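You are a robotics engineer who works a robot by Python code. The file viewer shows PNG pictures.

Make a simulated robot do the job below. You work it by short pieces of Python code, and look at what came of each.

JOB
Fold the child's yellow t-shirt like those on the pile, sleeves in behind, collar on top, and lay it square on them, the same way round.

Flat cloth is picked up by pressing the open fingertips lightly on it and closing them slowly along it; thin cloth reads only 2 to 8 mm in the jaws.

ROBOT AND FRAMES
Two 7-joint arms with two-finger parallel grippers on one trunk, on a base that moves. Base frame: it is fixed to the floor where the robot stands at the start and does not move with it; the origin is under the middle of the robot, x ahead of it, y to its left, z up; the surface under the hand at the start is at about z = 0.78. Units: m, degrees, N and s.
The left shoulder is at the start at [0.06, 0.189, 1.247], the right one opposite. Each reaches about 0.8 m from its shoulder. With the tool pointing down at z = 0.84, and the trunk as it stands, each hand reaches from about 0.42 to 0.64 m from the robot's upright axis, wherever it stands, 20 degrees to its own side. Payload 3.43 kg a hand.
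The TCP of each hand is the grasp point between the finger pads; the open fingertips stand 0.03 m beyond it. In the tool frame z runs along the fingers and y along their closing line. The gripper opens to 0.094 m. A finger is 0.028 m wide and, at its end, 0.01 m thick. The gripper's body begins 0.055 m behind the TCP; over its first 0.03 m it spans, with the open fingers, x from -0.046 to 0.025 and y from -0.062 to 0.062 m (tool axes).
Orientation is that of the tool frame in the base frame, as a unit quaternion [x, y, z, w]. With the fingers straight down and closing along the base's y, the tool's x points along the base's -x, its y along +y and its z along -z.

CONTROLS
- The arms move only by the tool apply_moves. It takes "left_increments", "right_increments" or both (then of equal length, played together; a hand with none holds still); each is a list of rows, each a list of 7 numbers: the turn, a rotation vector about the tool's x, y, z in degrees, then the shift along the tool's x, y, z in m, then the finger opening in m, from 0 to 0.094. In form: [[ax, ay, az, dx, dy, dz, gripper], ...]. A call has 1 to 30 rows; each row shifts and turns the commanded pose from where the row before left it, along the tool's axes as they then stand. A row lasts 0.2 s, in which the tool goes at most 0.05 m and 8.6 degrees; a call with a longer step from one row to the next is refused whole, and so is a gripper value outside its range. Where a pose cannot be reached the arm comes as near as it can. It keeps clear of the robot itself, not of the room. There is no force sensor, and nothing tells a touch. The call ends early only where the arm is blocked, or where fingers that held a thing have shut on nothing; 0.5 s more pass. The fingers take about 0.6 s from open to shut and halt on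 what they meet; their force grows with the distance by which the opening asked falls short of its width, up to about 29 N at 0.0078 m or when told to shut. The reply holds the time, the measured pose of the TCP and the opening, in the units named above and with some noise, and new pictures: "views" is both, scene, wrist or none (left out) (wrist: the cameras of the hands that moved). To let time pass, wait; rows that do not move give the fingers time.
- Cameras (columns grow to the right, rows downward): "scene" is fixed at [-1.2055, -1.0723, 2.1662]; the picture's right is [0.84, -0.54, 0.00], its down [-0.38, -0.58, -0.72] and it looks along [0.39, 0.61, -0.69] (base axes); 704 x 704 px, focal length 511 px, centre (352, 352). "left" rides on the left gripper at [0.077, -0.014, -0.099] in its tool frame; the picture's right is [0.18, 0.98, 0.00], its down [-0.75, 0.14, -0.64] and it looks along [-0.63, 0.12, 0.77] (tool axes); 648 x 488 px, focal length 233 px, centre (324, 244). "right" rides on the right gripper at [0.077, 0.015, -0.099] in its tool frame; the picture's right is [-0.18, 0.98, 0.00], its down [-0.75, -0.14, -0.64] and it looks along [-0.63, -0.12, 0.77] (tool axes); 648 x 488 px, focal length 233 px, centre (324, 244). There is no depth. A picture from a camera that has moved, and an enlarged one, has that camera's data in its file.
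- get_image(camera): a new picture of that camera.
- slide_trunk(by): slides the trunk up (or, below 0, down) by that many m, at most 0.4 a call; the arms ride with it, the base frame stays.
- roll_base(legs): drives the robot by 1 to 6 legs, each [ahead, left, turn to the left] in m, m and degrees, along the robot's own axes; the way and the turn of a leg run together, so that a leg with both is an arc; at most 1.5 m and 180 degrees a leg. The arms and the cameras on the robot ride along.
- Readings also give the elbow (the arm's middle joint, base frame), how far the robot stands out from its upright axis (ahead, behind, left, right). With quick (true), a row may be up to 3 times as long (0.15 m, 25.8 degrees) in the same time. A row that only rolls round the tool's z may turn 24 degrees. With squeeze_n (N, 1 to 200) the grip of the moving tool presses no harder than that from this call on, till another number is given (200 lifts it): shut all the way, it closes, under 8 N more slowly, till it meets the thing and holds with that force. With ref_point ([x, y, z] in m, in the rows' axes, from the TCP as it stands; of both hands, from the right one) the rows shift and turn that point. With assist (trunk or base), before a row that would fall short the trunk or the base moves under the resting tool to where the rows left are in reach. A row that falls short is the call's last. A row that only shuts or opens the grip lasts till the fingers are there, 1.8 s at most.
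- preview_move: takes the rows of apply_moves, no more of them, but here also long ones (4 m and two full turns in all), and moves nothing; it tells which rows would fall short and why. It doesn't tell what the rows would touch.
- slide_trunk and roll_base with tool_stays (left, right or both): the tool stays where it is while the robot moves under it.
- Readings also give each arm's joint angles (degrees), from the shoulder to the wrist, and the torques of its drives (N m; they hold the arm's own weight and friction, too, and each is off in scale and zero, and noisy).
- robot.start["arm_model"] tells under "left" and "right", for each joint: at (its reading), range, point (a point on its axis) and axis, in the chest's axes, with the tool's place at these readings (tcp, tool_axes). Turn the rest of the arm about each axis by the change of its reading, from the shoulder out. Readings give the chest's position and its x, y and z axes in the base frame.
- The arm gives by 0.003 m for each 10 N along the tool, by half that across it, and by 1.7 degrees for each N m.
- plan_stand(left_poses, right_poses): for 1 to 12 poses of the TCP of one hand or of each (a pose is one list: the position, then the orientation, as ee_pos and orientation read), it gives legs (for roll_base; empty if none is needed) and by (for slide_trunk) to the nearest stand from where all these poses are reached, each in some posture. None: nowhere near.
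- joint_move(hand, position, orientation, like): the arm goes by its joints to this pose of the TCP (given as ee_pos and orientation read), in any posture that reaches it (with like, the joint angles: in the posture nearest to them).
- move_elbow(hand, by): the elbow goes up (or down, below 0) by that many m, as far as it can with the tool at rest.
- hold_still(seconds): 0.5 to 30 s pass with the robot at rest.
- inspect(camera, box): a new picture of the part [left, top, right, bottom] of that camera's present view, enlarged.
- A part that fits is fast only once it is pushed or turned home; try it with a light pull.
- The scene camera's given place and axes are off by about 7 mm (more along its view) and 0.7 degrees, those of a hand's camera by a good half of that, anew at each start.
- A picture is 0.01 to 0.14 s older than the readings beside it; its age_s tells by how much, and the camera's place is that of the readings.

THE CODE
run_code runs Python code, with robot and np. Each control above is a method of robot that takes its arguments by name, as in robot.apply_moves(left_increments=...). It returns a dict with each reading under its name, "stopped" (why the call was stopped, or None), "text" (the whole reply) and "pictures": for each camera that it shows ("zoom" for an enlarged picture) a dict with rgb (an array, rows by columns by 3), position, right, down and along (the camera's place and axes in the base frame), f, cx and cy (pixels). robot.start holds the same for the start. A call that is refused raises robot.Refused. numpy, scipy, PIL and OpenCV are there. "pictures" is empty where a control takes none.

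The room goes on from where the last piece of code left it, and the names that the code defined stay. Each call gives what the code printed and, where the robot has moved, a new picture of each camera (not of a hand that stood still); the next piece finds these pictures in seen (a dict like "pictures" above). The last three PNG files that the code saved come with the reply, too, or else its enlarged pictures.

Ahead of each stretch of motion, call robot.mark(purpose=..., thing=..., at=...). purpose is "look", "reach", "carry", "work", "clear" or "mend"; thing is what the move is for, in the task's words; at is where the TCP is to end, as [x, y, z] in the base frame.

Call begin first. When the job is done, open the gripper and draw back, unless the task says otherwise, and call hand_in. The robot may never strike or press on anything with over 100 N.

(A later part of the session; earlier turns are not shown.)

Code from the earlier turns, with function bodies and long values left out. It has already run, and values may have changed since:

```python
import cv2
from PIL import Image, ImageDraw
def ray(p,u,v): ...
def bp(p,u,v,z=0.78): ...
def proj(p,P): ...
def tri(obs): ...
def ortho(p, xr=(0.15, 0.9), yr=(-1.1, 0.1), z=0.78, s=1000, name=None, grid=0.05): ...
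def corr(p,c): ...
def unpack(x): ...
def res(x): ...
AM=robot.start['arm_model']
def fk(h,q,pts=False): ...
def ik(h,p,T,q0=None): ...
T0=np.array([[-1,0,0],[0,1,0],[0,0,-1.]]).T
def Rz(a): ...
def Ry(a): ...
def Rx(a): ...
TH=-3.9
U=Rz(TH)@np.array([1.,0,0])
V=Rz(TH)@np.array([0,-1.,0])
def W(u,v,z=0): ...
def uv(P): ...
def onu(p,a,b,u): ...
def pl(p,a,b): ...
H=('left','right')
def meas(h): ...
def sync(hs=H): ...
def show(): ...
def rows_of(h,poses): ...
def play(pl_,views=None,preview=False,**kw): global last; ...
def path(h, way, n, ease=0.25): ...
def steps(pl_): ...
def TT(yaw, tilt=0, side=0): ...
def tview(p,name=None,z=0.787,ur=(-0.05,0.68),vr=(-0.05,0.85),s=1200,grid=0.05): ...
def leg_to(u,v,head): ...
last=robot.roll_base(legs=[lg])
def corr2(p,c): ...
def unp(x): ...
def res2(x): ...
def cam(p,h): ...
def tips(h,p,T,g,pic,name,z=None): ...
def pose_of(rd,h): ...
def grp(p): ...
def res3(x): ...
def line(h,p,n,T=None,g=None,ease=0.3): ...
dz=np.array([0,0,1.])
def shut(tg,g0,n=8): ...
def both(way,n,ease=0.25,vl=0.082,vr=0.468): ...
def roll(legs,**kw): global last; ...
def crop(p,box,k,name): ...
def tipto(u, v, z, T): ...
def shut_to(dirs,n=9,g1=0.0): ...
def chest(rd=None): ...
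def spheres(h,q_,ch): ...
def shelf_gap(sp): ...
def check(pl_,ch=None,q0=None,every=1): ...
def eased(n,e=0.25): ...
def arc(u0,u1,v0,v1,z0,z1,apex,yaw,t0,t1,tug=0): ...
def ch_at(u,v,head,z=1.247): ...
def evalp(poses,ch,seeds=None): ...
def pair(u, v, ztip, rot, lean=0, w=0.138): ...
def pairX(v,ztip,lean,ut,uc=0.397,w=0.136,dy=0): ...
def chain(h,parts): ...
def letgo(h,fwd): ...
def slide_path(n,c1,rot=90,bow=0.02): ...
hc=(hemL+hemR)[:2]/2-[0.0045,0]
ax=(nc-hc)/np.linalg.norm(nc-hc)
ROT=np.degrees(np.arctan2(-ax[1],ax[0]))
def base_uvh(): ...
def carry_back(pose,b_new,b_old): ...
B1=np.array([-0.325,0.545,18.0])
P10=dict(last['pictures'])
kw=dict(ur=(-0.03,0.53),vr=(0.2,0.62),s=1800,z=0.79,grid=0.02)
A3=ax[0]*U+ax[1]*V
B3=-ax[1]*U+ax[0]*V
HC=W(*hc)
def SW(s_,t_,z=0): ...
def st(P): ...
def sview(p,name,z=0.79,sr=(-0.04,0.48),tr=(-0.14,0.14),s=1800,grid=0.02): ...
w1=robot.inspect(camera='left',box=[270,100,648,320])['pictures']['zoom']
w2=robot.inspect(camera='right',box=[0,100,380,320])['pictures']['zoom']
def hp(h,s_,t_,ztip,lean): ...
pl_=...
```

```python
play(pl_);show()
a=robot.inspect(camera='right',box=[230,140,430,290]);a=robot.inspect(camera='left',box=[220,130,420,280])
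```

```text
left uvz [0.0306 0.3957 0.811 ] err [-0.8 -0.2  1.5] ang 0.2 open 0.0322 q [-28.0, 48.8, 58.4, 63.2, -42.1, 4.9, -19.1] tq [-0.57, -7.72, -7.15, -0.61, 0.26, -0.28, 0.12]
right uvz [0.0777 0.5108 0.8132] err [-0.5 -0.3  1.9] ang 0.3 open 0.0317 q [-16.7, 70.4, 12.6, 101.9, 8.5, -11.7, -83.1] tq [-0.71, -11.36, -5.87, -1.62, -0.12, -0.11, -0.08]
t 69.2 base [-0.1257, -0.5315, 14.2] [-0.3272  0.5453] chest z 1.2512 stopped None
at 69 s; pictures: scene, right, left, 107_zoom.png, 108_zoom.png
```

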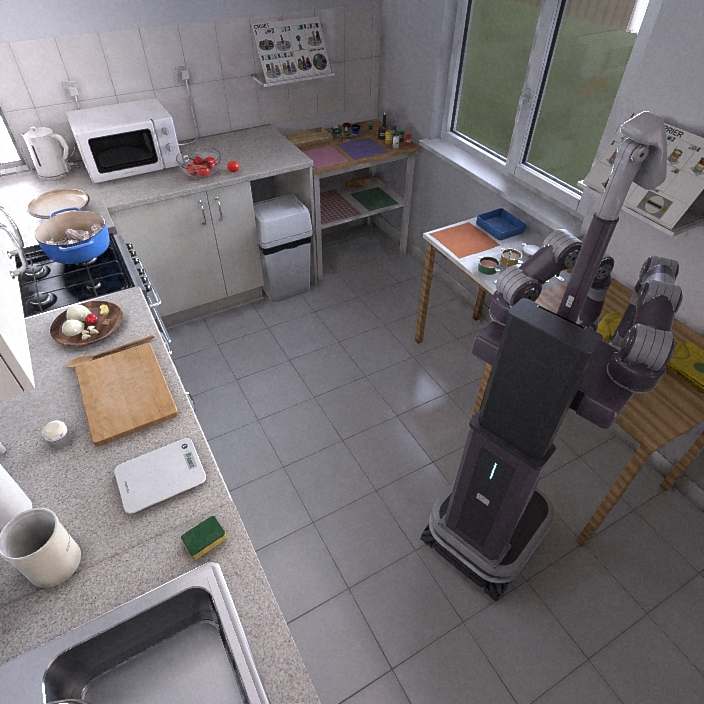

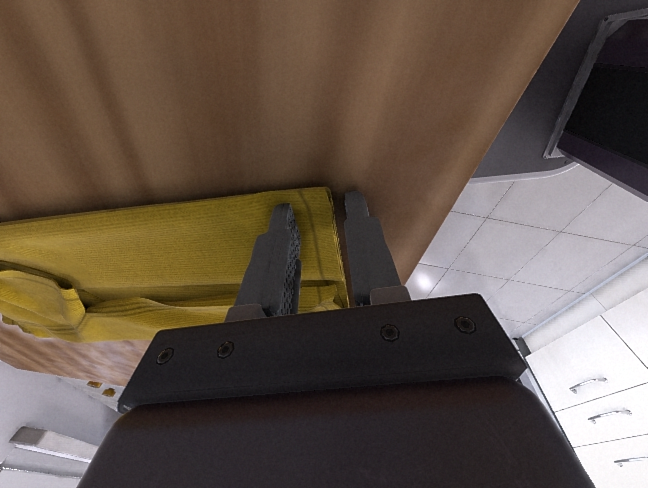

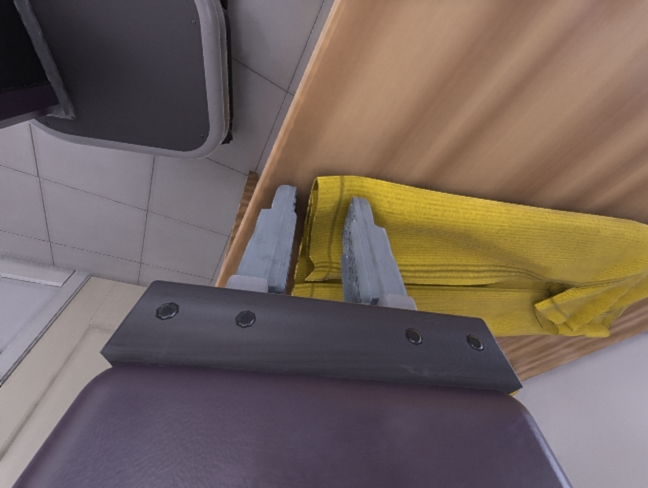

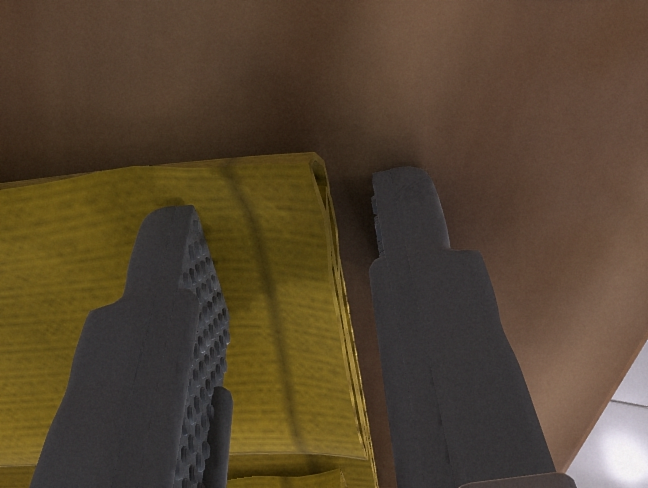

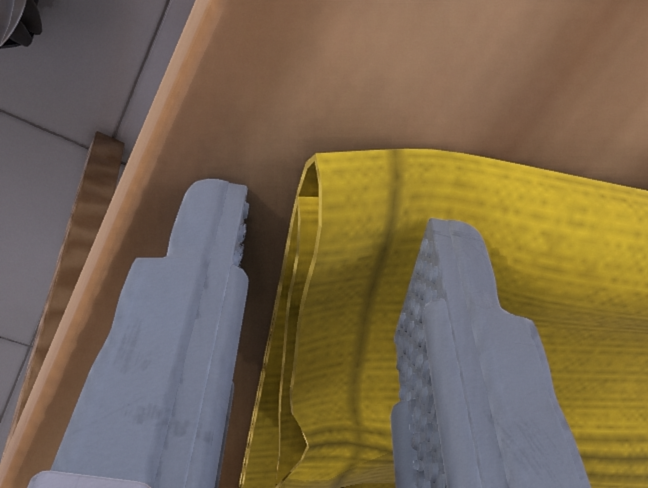

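```python
play(shut_to({h:0.012*A3-0.0003*dz for h in H},8));show()
a=robot.inspect(camera='right',box=[230,140,430,290]);a=robot.inspect(camera='left',box=[220,130,420,280])
```

```text
left uvz [0.0419 0.3918 0.8113] err [-0.8 -0.2  2.1] ang 0.3 open 0.0038 q [-27.0, 51.7, 53.1, 65.2, -40.6, 4.8, -21.2] tq [1.11, -8.78, -7.43, -1.03, 0.07, 0.19, 0.18]
right uvz [0.0879 0.5064 0.8132] err [-1.5  0.2  2.2] ang 0.4 open 0.0049 q [-16.2, 71.0, 11.6, 100.2, 8.9, -9.8, -84.2] tq [0.19, -11.98, -7.1, -2.18, 0.14, -0.46, -0.1]
t 71.5 base [-0.1257, -0.5315, 14.2] [-0.3272  0.5453] chest z 1.2508 stopped None
at 71 s; pictures: scene, right, left, 111_zoom.png, 112_zoom.png
```

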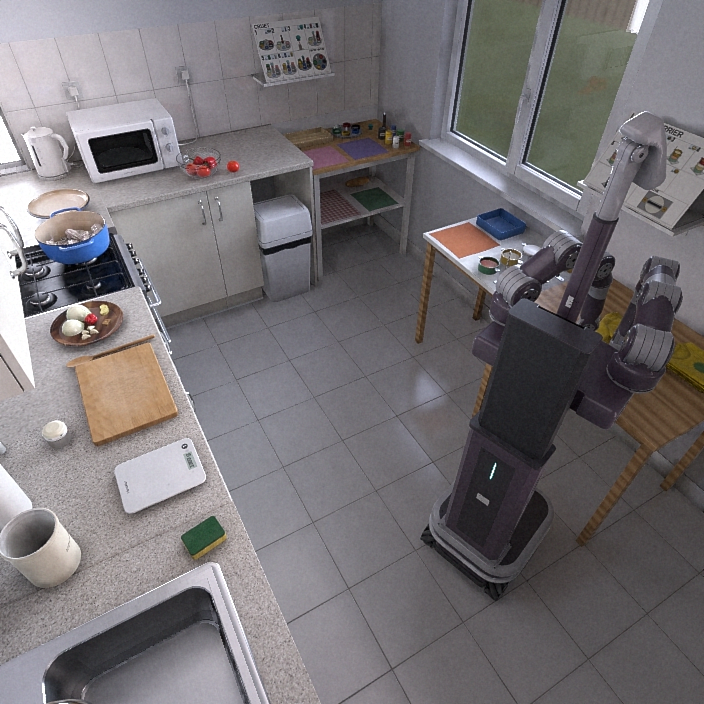

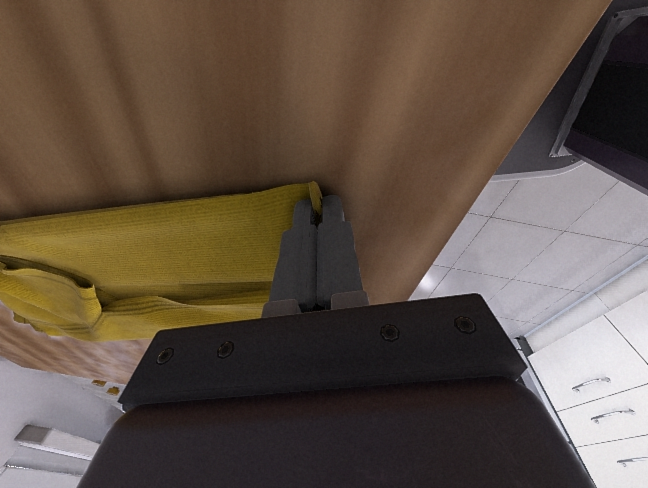

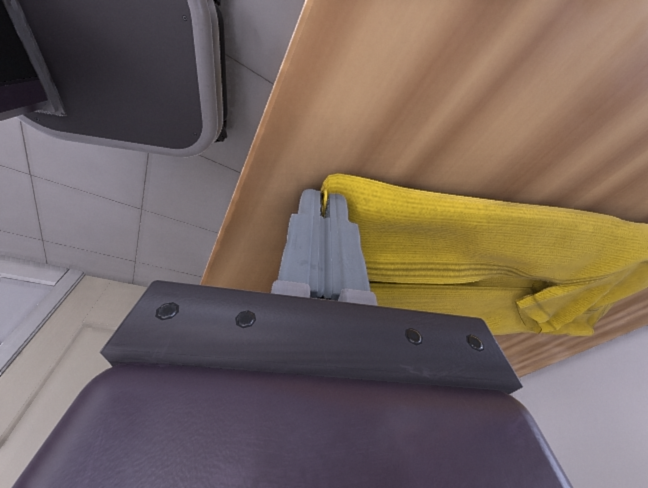

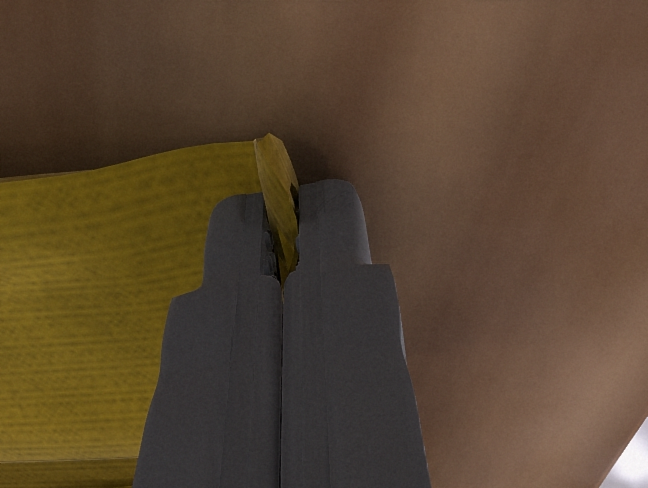

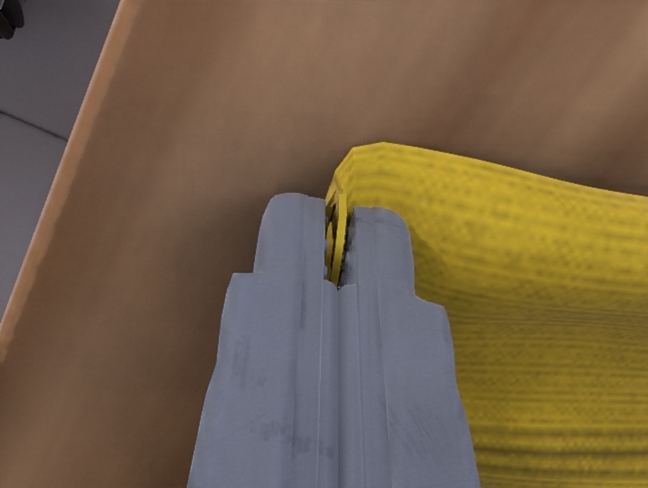

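```python
def hpair(way,n,ease=0.25,w=0.062):
    return {'left':path('left',[(*hp('left',s_-0.004,-w,z-0.001,l),g,k) for s_,z,l,g,k in way],n,ease),
            'right':path('right',[(*hp('right',s_+0.004,w,z+0.001,l),g,k) for s_,z,l,g,k in way],n,ease)}
pl_=hpair([(0.06,0.833,7,0,0.25),(0.125,0.895,8,0,0.6),(0.222,0.935,9,0,1)],14)
steps(pl_);qs=check(pl_);play(pl_,preview=True)
b=base_uvh()
for d in(0.1,0.2,0.27):
    bb=b[:2]+d*np.array([np.cos(np.radians(b[2])),-np.sin(np.radians(b[2]))])
    e,g,sg_,qs=evalp({h:pl_[h][-1][:2] for h in H},ch_at(*bb,b[2]),qs);print(d,bb,e,g,sg_,np.round(qs['left']),np.round(qs['right']))
for s_,z,l in((0.3,0.88,0),(0.38,0.805,-10),(0.405,0.79,-12)):
    e,g,sg_,qs=evalp({'left':hp('left',s_-0.004,-0.062,z,l),'right':hp('right',s_+0.004,0.062,z,l)},ch_at(*bb,b[2]),qs);print(s_,e,g,sg_,np.round(qs['left']),np.round(qs['right']))
```

```text
left max turn 0.2 max step 0.023
right max turn 0.2 max step 0.023
shelf gap 0.197 arm gap 0.032 ik err 88.4 {'left': array([-17.,  68.,   5.,  59.,  -5.,  39., -68.]), 'right': array([ -10.,   68.,  -12.,  101.,   88.,   -1., -169.])}
14 rows: right hand would fall short: row 5, 6, 7, 8, 9, 10, 11, 12, 13, 14 (row 5: the arm can't take that pose from this posture; short by 0.02 m and 0.0 degrees; another posture of the arm reaches the last pose; with assist the robot looks for a place from which the rows are in reach)
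0.1 [-0.2321  0.5142] 42.90310421854778 0.04007152546171301 0.19741753207031418 [-21.  49.  17.  85. -10.  21. -59.] [ -13.   61.  -12.  115.   91.   -2. -169.]
0.2 [-0.1371  0.4832] 0.0003694884616066162 0.03221128289380877 0.18405426430846766 [-27.  28.  40.  95. -25.  10. -37.] [ -17.   48.    2.  122.   88.   -2. -162.]
0.27 [-0.0705  0.4614] 0.002939613562424349 0.03221049915750822 0.18405437178322992 [-33.  10.  62.  94. -39.   8. -18.] [ -21.   21.   43.  112.   36.   -5. -106.]
0.3 0.00020936504386978314 0.032195293413755155 0.08966680020203383 [-23.  36.  51.  72.  -0.  22. -65.] [-15.  44.  32.  88.   0.  16. -76.]
0.38 0.00018527499902818077 0.0321953102578669 0.05415046856472453 [-18.  75.  25.  41.   4.  48. -74.] [-12.  79.  13.  53.   3.  45. -81.]
0.405 7.002346738596865 0.03478923095237744 0.05492403981176145 [-16.  98. -12.  53.   4.  52. -75.] [-11.  98. -12.  53.   3.  52. -82.]
at 71 s; pictures: scene
```

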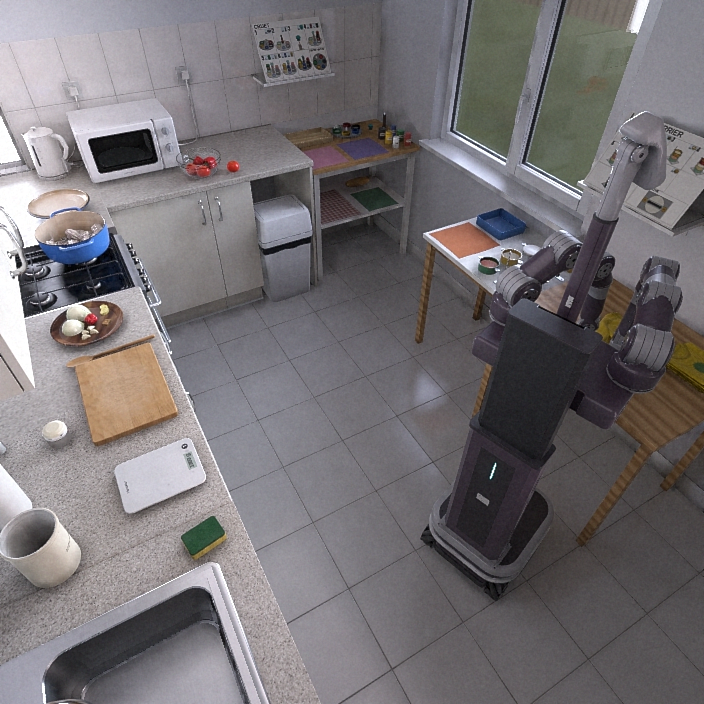

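```python
def shoulder(h,ch=None):
    c,M=ch or chest();return c+M@np.array(AM[h]['point'][1])
def inplane(h,tip,yaw,lean,ch=None):
    d=tip-shoulder(h,ch);az=np.degrees(np.arctan2(d[1],d[0]))
    T=Rz(az)@Ry(-lean)@Rz(-az)@Rz(yaw)@T0
    return tip-0.03*T[:,2],T
def hp2(h,s_,t_,z,lean,ch=None):return inplane(h,SW(s_,t_,z),TH+ROT+(-90 if h=='left' else 90),lean,ch)
def hpair2(way,n,ease=0.25,w=0.062):
    return {'left':path('left',[(*hp2('left',s_-0.004,-w,z-0.001,l),g,k) for s_,z,l,g,k in way],n,ease),
            'right':path('right',[(*hp2('right',s_+0.004,w,z+0.001,l),g,k) for s_,z,l,g,k in way],n,ease)}
pl_=hpair2([(0.035,0.805,6,0,0.11),(0.06,0.833,6,0,0.25),(0.125,0.895,6,0,0.6),(0.222,0.935,8,0,1)],14)
steps(pl_);qs=check(pl_);play(pl_,preview=True)
for d in(0.05,0.1,0.15,0.2,0.24,0.28):
    bb=b[:2]+d*np.array([np.cos(np.radians(b[2])),-np.sin(np.radians(b[2]))])
    e,g,sg_,qs=evalp({h:pl_[h][-1][:2] for h in H},ch_at(*bb,b[2]),qs);print(d,bb,round(e,1),round(g,3),np.round(qs['left']),np.round(qs['right']))
```

```text
left max turn 1.4 max step 0.023
right max turn 0.8 max step 0.023
shelf gap 0.182 arm gap 0.034 ik err 0.0 {'left': array([-16.,  67.,   9.,  55.,  -0.,  41., -73.]), 'right': array([-10.,  74.,  -9.,  68.,   0.,  39., -81.])}
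14 rows: every row is in reach
0.05 [-0.2797  0.5298] 0.0 0.039 [-17.  55.  16.  70.  -0.  31. -71.] [-11.  64.  -4.  84.  -0.  28. -80.]
0.1 [-0.2321  0.5142] 0.0 0.039 [-19.  47.  21.  82.  -1.  22. -68.] [-12.  56.  -0.  97.  -1.  19. -78.]
0.15 [-0.1846  0.4987] 0.0 0.039 [-22.  39.  26.  92.  -3.  14. -64.] [-14.  50.   4. 108.  -3.  10. -75.]
0.2 [-0.1371  0.4832] 0.0 0.039 [-25.  32.  33. 100.  -9.   8. -55.] [-16.  39.  18. 112. -14.   3. -62.]
0.24 [-0.0991  0.4708] 0.0 0.039 [-28.  21.  47.  99. -18.   5. -43.] [-18.  22.  45. 103. -22.   3. -51.]
0.28 [-0.061   0.4583] 0.0 0.039 [-32.  10.  60.  98. -30.   4. -27.] [-21.   6.  63.  99. -26.   3. -45.]
at 71 s; pictures: scene
```

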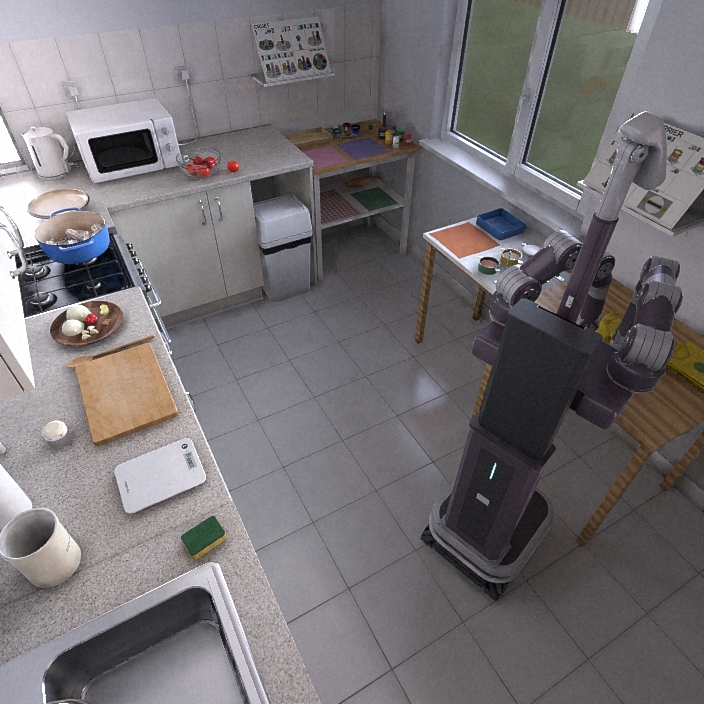

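```python
robot.mark(purpose='work',thing="yellow t-shirt: fold the hem up to the shoulders",at=[float(a) for a in hp('left',0.377,-0.062,0.805,-10)[0]])
play(pl_);show()
```

```text
left uvz [0.2336 0.3232 0.9638] err [ 0.1 -0.   0.1] ang 0.2 open 0.0038 q [-15.9, 78.4, -17.5, 72.6, -0.2, 38.4, -72.8] tq [1.2, -13.09, -12.55, -3.29, 0.06, -0.03, 0.1]
right uvz [0.2828 0.4389 0.965 ] err [ 0.2  0.4 -0.7] ang 0.3 open 0.0047 q [-10.2, 72.3, -6.1, 67.4, 0.0, 38.5, -81.1] tq [0.35, -19.93, -11.97, -4.58, 0.01, -0.41, -0.05]
t 74.9 base [-0.1257, -0.5315, 14.2] [-0.3272  0.5453] chest z 1.2509 stopped None
at 75 s; pictures: scene, right, left
```

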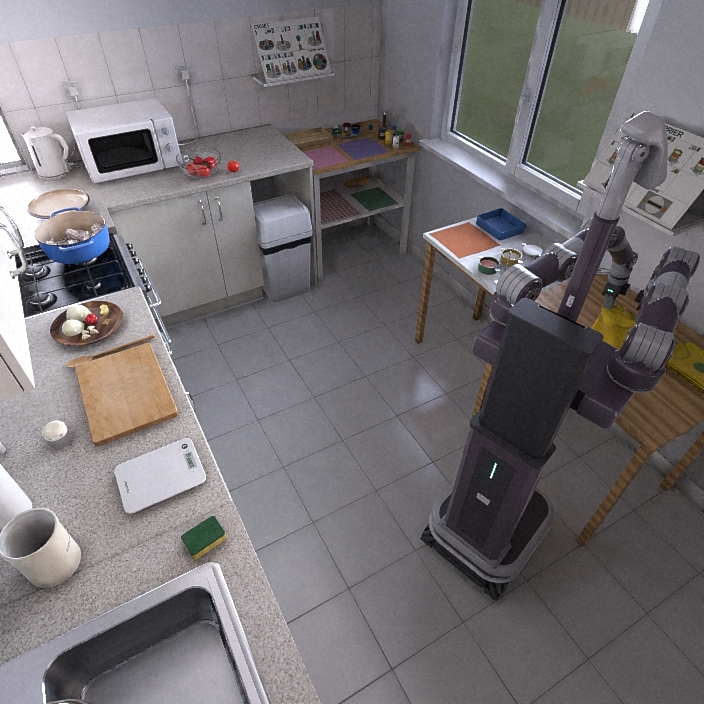

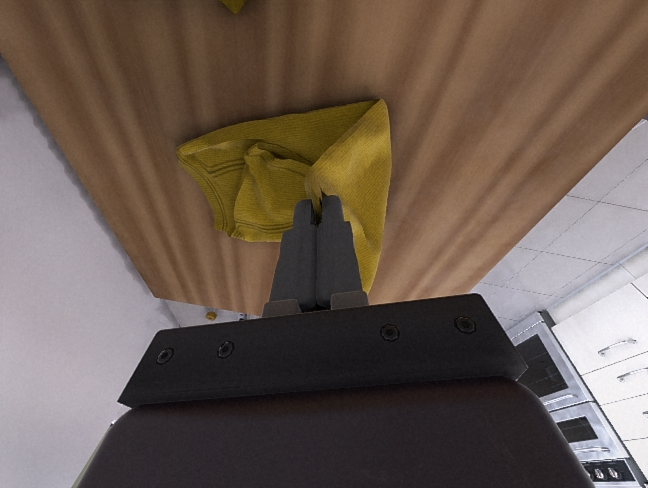

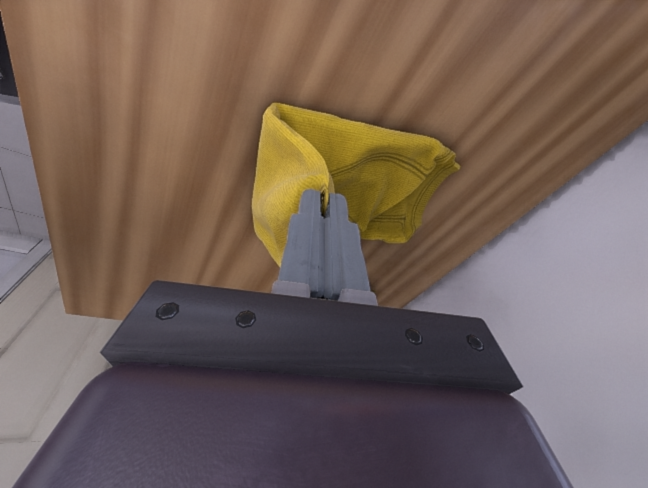

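```python
roll([[0.28,0,0]],tool_stays='both');show()
for h in H:print(h,st(meas(h)[0]+0.03*meas(h)[1][:,2]))
w3=robot.inspect(camera='left',box=[230,70,500,280])['pictures']['zoom'];w4=robot.inspect(camera='right',box=[150,70,420,280])['pictures']['zoom']
kw=dict(sr=(0.12,0.5),s=2400,z=0.789)
sview(cam(w3,'left'),'o1.png',**kw);sview(cam(w4,'right'),'o2.png',**kw)
```

```text
left uvz [0.235  0.3221 0.9638] err [0. 0. 0.] ang 0.0 open 0.0038 q [-22.8, 54.5, -5.0, 115.6, -8.6, 7.1, -57.5] tq [0.22, -9.9, -9.4, -1.48, 0.08, -0.02, 0.16]
right uvz [0.2846 0.4379 0.9654] err [0. 0. 0.] ang 0.0 open 0.0047 q [-14.5, 46.1, 9.8, 109.0, -2.4, 7.3, -74.6] tq [0.47, -14.05, -9.34, -3.08, 0.07, -0.28, -0.07]
t 79.4 base [0.039, -0.4893, 13.9] [-0.1657  0.492 ] chest z 1.2507 stopped None
left [ 0.2198 -0.0626  0.9341]
right [0.2282 0.0611 0.9357]
at 79 s; pictures: scene, o1.png, o2.png
```

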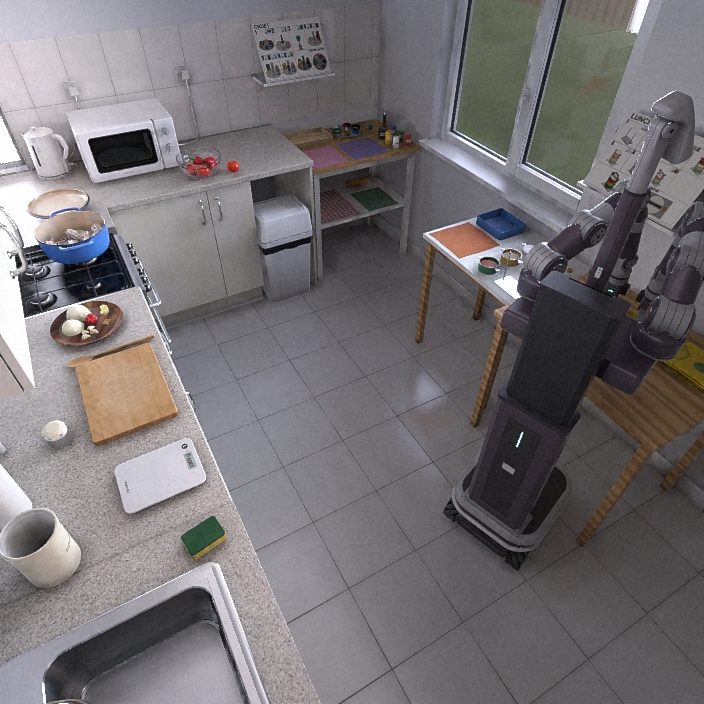

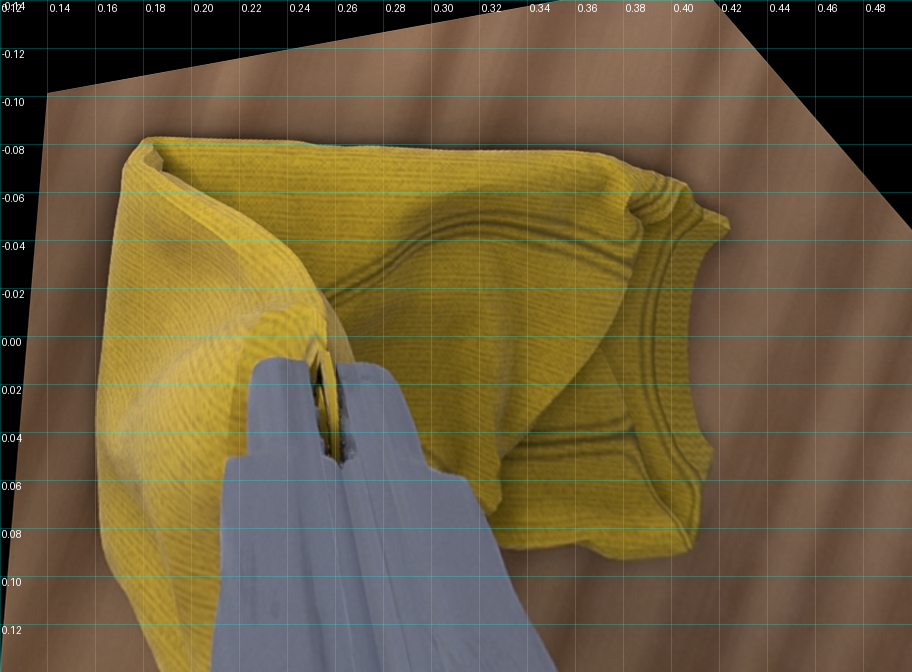

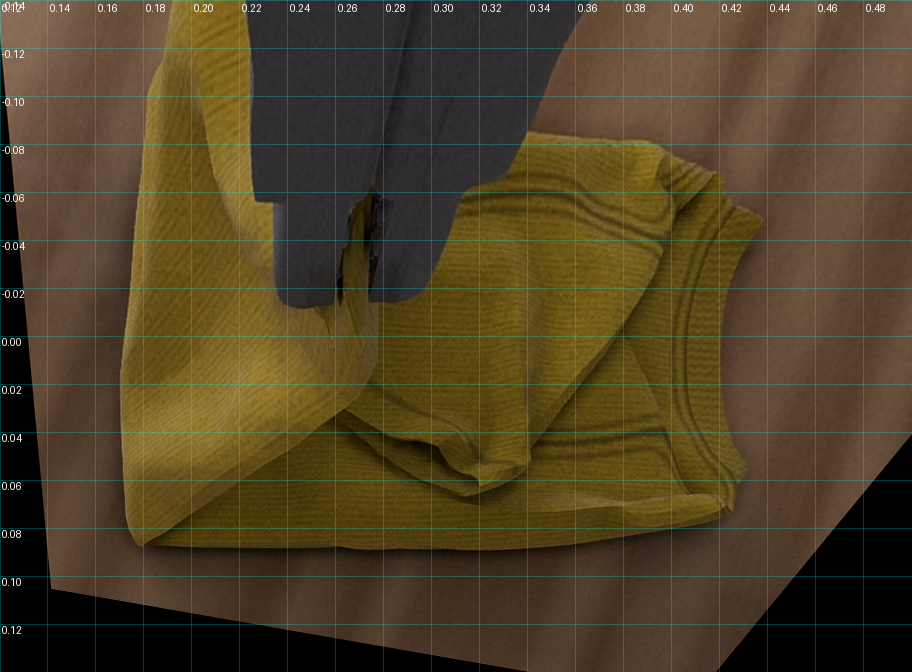

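```python
print(last['text'])
pl_=hpair2([(0.30,0.885,3,0,0.5),(0.378,0.807,0,0,1)],11);play(pl_,preview=True)
```

```text
time_s: 79.4
left_ee_pos: [0.4504, -0.347, 0.9638]
left_orientation: [0.605, 0.793, 0.041, 0.056]
left_opening: 0.0038
left_joint angles: [-22.8, 54.5, -5.0, 115.6, -8.6, 7.1, -57.5]
left_joint torques: [0.22, -9.9, -9.4, -1.48, 0.08, -0.02, 0.16]
left_elbow: [0.3172, -0.331, 1.42]
right_ee_pos: [0.492, -0.4659, 0.9654]
right_orientation: [0.795, -0.602, 0.03, -0.061]
right_opening: 0.0047
right_joint angles: [-14.5, 46.1, 9.8, 109.0, -2.4, 7.3, -74.6]
right_joint torques: [0.47, -14.05, -9.34, -3.08, 0.07, -0.28, -0.07]
right_elbow: [0.3729, -0.5291, 1.4221]
trunk travel left (down, up): [-0.823, 0.167]
robot x, y, heading: [0.039, -0.4893, 13.9]
stands out: [0.48, 0.26, 0.27, 0.27]
chest position: [0.0386, -0.4878, 1.2507]
chest axes: [[0.9694, 0.2454, -0.0019], [-0.2454, 0.9694, 0.0002], [0.0019, 0.0003, 1.0]]
cut short: leg 1
11 rows: every row is in reach
at 79 s; pictures: scene
```

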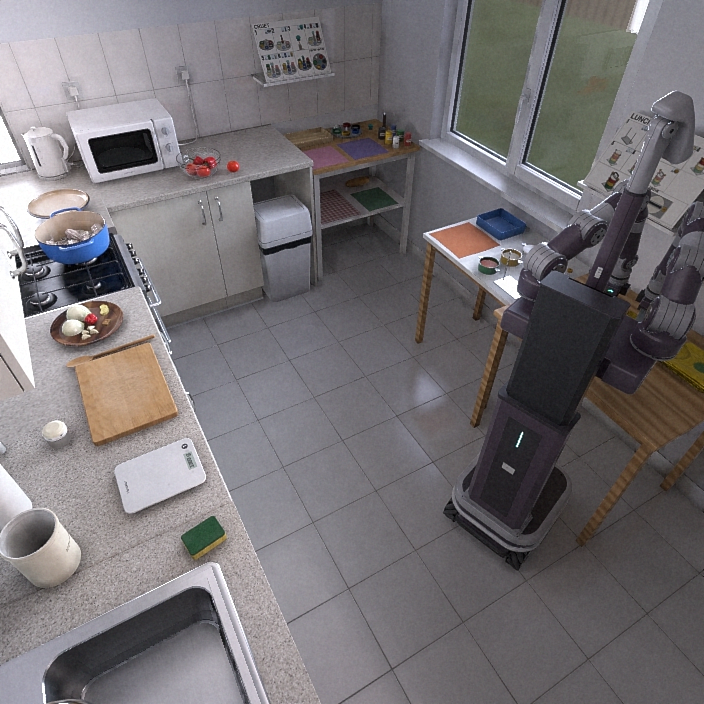

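```python
pl_=hpair2([(0.238,0.958,6,0,0.22),(0.29,0.94,3,0,0.6),(0.335,0.90,0,0,1)],9);steps(pl_);check(pl_);play(pl_,preview=True)
play(pl_,views='wrist');P12=dict(last['pictures'])
roll([[0.11,0,0]],tool_stays='both');show();print(last['text'].splitlines()[-1])
for h in H:print(h,st(meas(h)[0]+0.03*meas(h)[1][:,2]))
w3=robot.inspect(camera='left',box=[170,60,470,290])['pictures']['zoom'];w4=robot.inspect(camera='right',box=[190,60,490,290])['pictures']['zoom']
sview(cam(w3,'left'),'o1.png',**kw);sview(cam(w4,'right'),'o2.png',**kw)
```

```text
left max turn 1.1 max step 0.022
right max turn 1.1 max step 0.023
shelf gap 0.057 arm gap 0.032 ik err 0.0 {'left': array([-17.,  78., -14.,  75.,  -0.,  40., -71.]), 'right': array([-11.,  72.,  -2.,  71.,   0.,  39., -80.])}
9 rows: every row is in reach
left uvz [0.342  0.2866 0.929 ] err [0. 0. 0.] ang 0.0 open 0.0038 q [-22.1, 61.2, -3.2, 104.1, -0.6, 17.8, -66.2] tq [0.58, -10.58, -9.86, -1.49, 0.17, 0.19, 0.09]
right uvz [0.3907 0.4006 0.9309] err [0. 0. 0.] ang 0.0 open 0.0047 q [-14.6, 53.8, 9.9, 98.4, -0.2, 17.9, -76.6] tq [0.43, -14.77, -9.71, -3.2, 0.07, -0.11, -0.14]
t 84.2 base [0.1384, -0.4588, 14.1] [-0.0686  0.4548] chest z 1.2508 stopped None
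chest axes: [[0.9694, 0.2453, -0.0026], [-0.2453, 0.9694, 0.0002], [0.0026, 0.0005, 1.0]]
left [ 0.3285 -0.0618  0.899 ]
right [0.3367 0.062  0.9009]
at 84 s; pictures: scene, right, left, o1.png, o2.png
```

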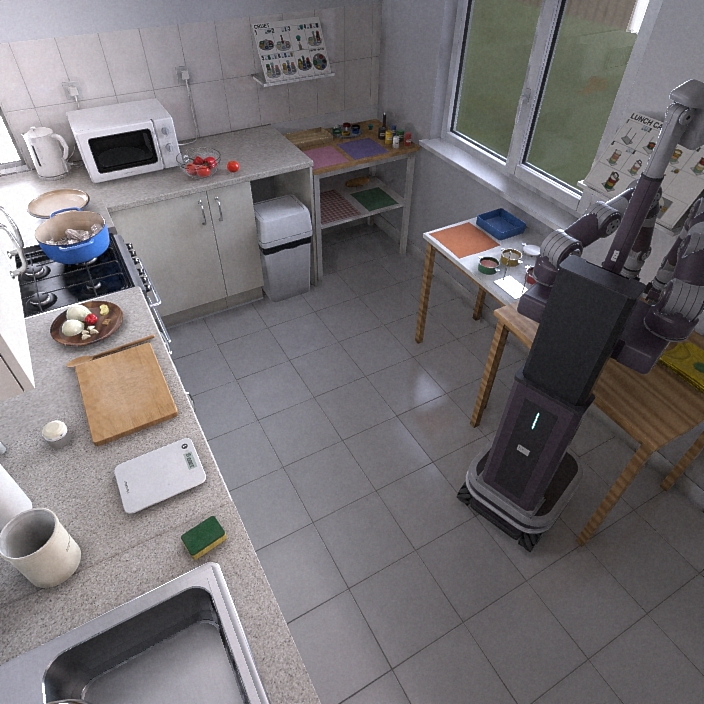

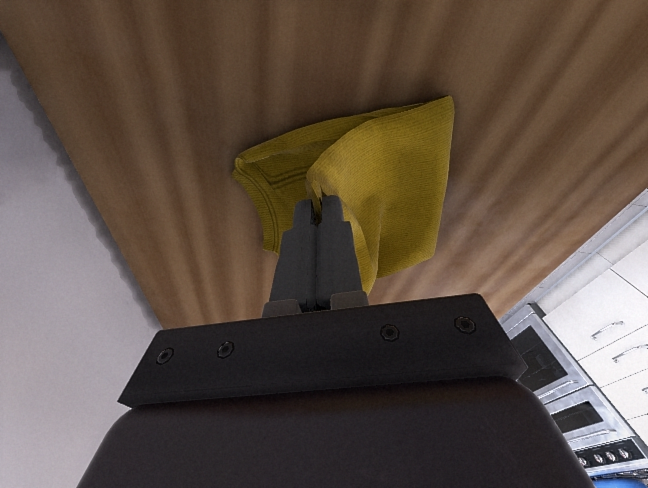

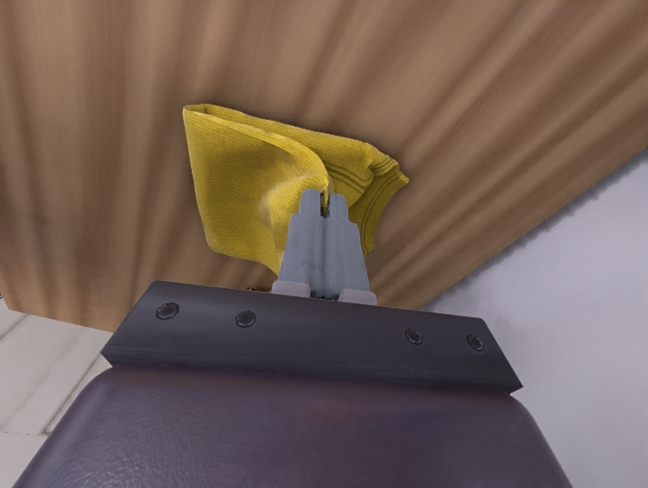

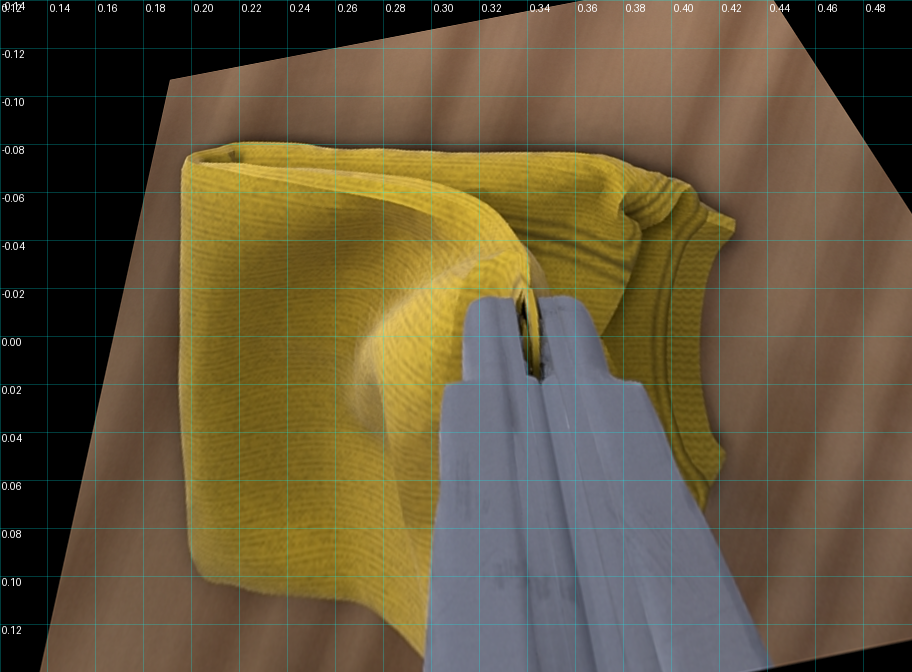

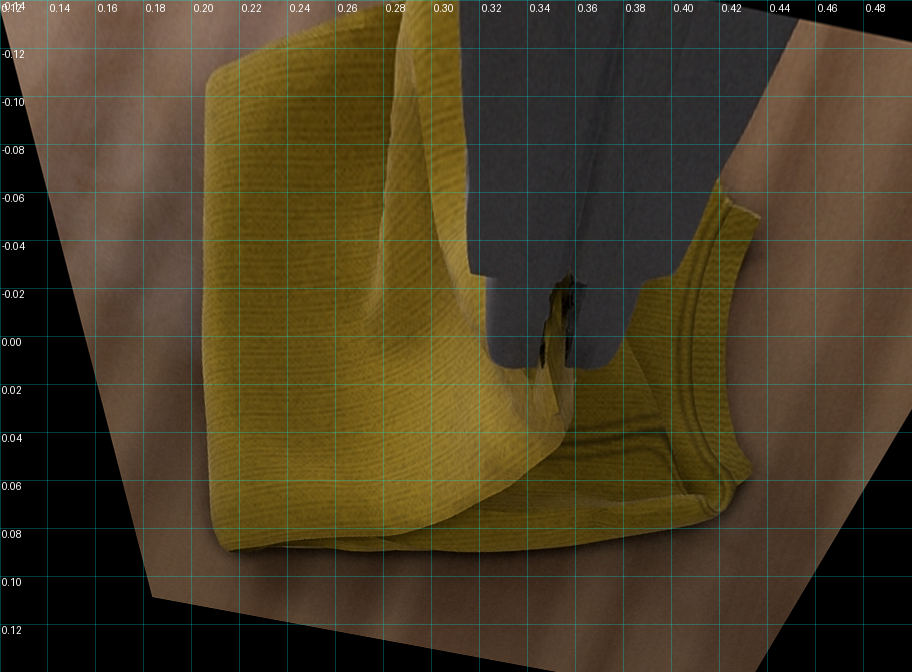

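```python
pl_={'left':path('left',[(*hp('left',0.36,-0.0615,0.853,-5),0,0.5),(*hp('left',0.379,-0.061,0.806,-10),0,1)],8),
     'right':path('right',[(*hp('right',0.371,0.0625,0.855,-5),0,0.5),(*hp('right',0.391,0.063,0.807,-10),0,1)],8)}
steps(pl_);check(pl_);play(pl_,preview=True);play(pl_);show()
w3=robot.inspect(camera='left',box=[100,70,440,325])['pictures']['zoom'];w4=robot.inspect(camera='right',box=[220,70,560,325])['pictures']['zoom']
```

```text
left max turn 1.5 max step 0.017
right max turn 1.5 max step 0.018
shelf gap 0.038 arm gap 0.032 ik err 0.0 {'left': array([-18.,  89.,  -9.,  68.,   5.,  42., -75.]), 'right': array([-12.,  84.,  -0.,  63.,   3.,  43., -82.])}
8 rows: every row is in reach
left uvz [0.3947 0.2687 0.836 ] err [-0.1  0.2  0.5] ang 0.2 open 0.0038 q [-17.9, 88.2, -8.4, 68.1, 4.8, 41.6, -74.8] tq [0.34, -12.63, -10.65, -1.79, 0.14, 0.24, 0.13]
right uvz [0.4473 0.3825 0.8364] err [ 0.1 -0.6 -0.1] ang 0.1 open 0.0047 q [-11.9, 83.8, 0.9, 62.5, 2.6, 42.6, -81.5] tq [0.4, -18.13, -11.19, -3.85, -0.04, 0.04, -0.15]
t 86.3 base [0.1383, -0.4588, 14.1] [-0.0687  0.4548] chest z 1.2508 stopped None
at 86 s; pictures: scene, right, left, 134_zoom.png, 135_zoom.png
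```

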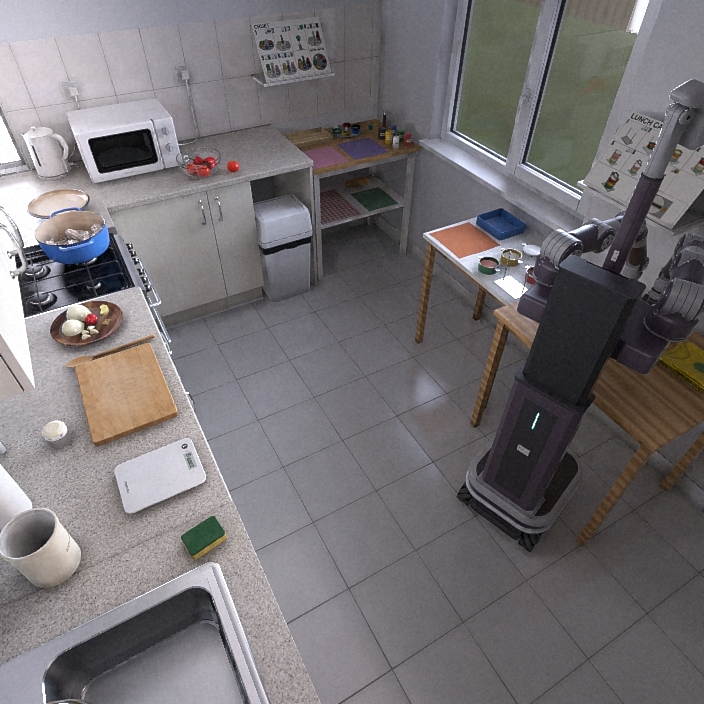

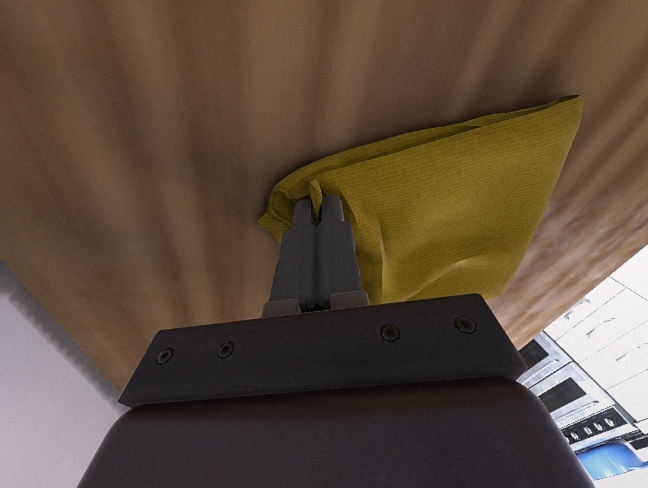

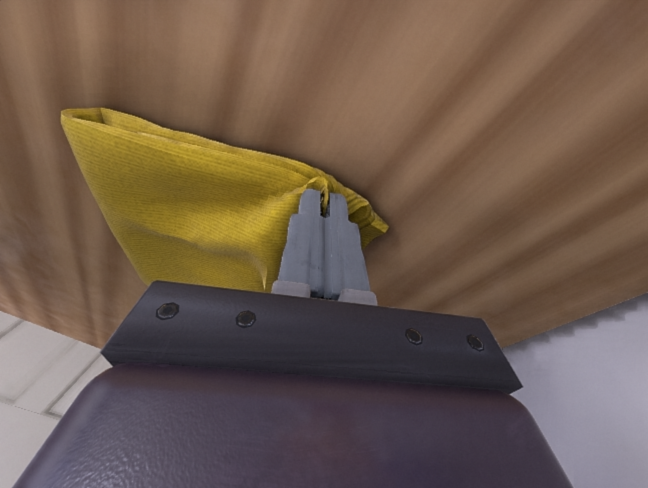

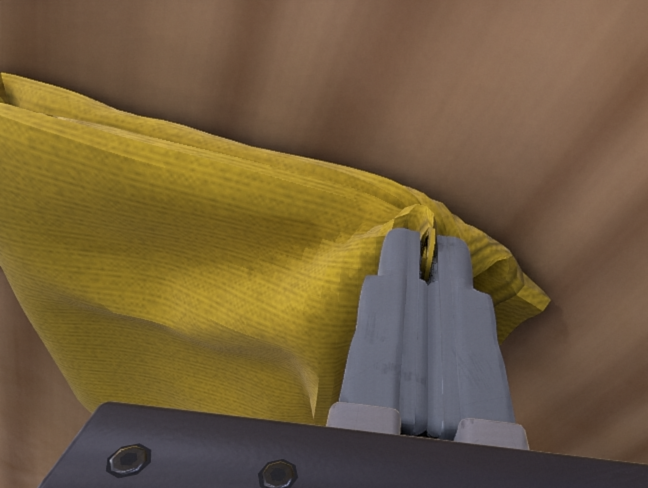

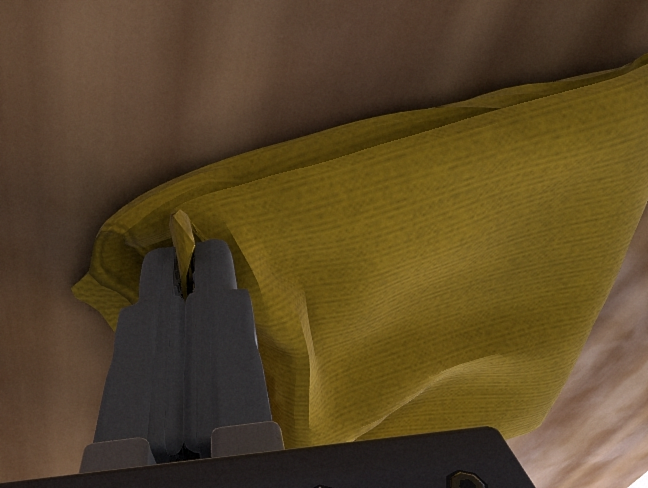

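```python
P13={h:robot.get_image(camera=h)['pictures'][h] for h in H}
kw=dict(sr=(0.17,0.47),s=3000,z=0.789,tr=(-0.12,0.12))
sview(cam(P13['left'],'left'),'o1.png',**kw);sview(cam(P13['right'],'right'),'o2.png',**kw)
```

```text
at 89 s; pictures: o1.png, o2.png
```

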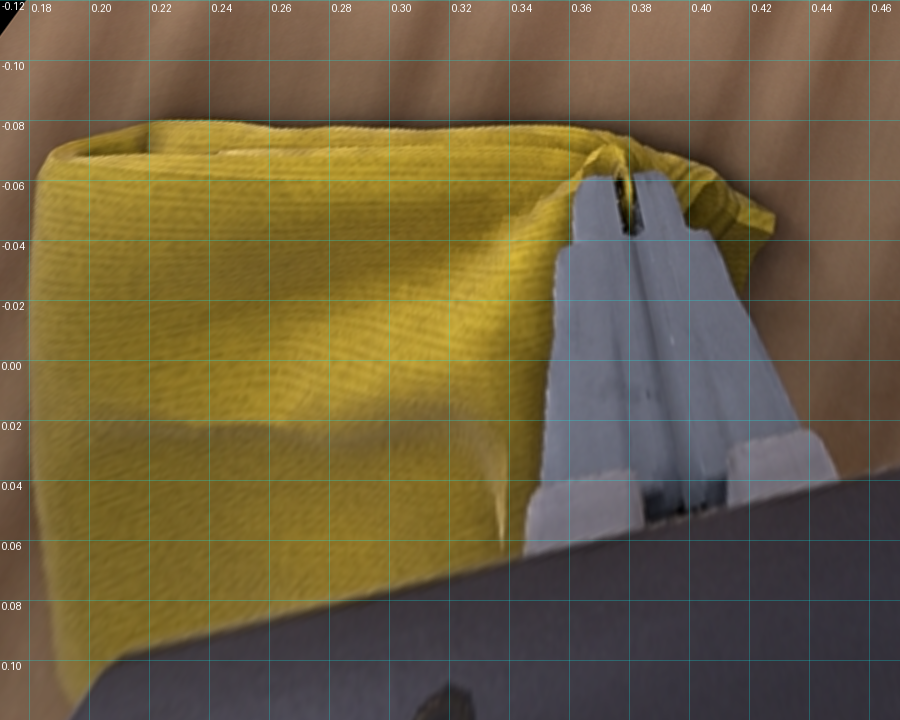

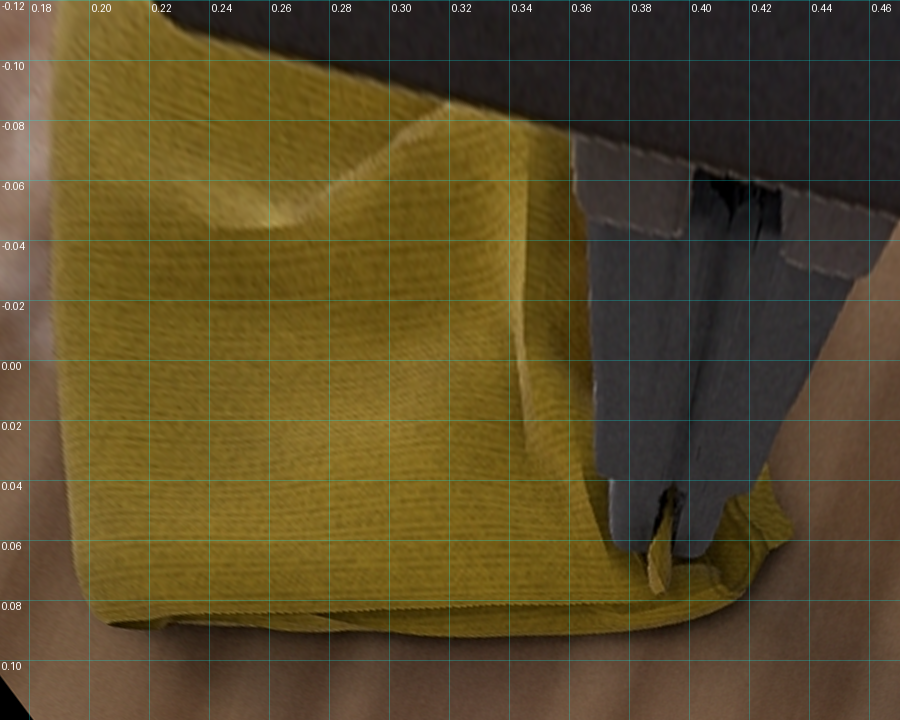

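```python
robot.mark(purpose='reach',thing="folded yellow t-shirt, shoulders and hem together",at=[float(a) for a in hp('left',0.395,-0.061,0.786,-12)[0]])
pl_={'left':path('left',[(*hp('left',0.395,-0.061,0.814,-12),0.044,1)],4,ease=0),'right':path('right',[(*hp('right',0.413,0.063,0.815,-12),0.046,1)],4,ease=0)}
play(pl_,preview=True);check(pl_);play(pl_);show()
w3=robot.inspect(camera='left',box=[200,120,440,300])['pictures']['zoom'];w4=robot.inspect(camera='right',box=[210,120,450,300])['pictures']['zoom']
```

```text
4 rows: every row is in reach
shelf gap 0.041 arm gap 0.033 ik err 2.3 {'left': array([-17.,  92., -11.,  60.,   5.,  50., -75.]), 'right': array([-11.,  94., -12.,  58.,   3.,  52., -82.])}
left uvz [0.411  0.2632 0.8435] err [ 0.2 -0.1  0.2] ang 0.3 open 0.0437 q [-17.1, 91.7, -10.5, 60.5, 4.7, 49.6, -75.1] tq [0.36, -12.74, -11.46, -2.2, 0.17, 0.23, 0.13]
right uvz [0.469  0.3748 0.8441] err [-0.  -0.6 -0.2] ang 0.2 open 0.0457 q [-11.3, 90.0, -3.5, 52.0, 2.5, 53.2, -81.8] tq [-0.23, -19.32, -10.88, -4.37, 0.05, -0.04, -0.04]
t 90.8 base [0.1383, -0.4588, 14.1] [-0.0687  0.4548] chest z 1.2508 stopped None
at 91 s; pictures: scene, right, left, 141_zoom.png, 142_zoom.png
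```

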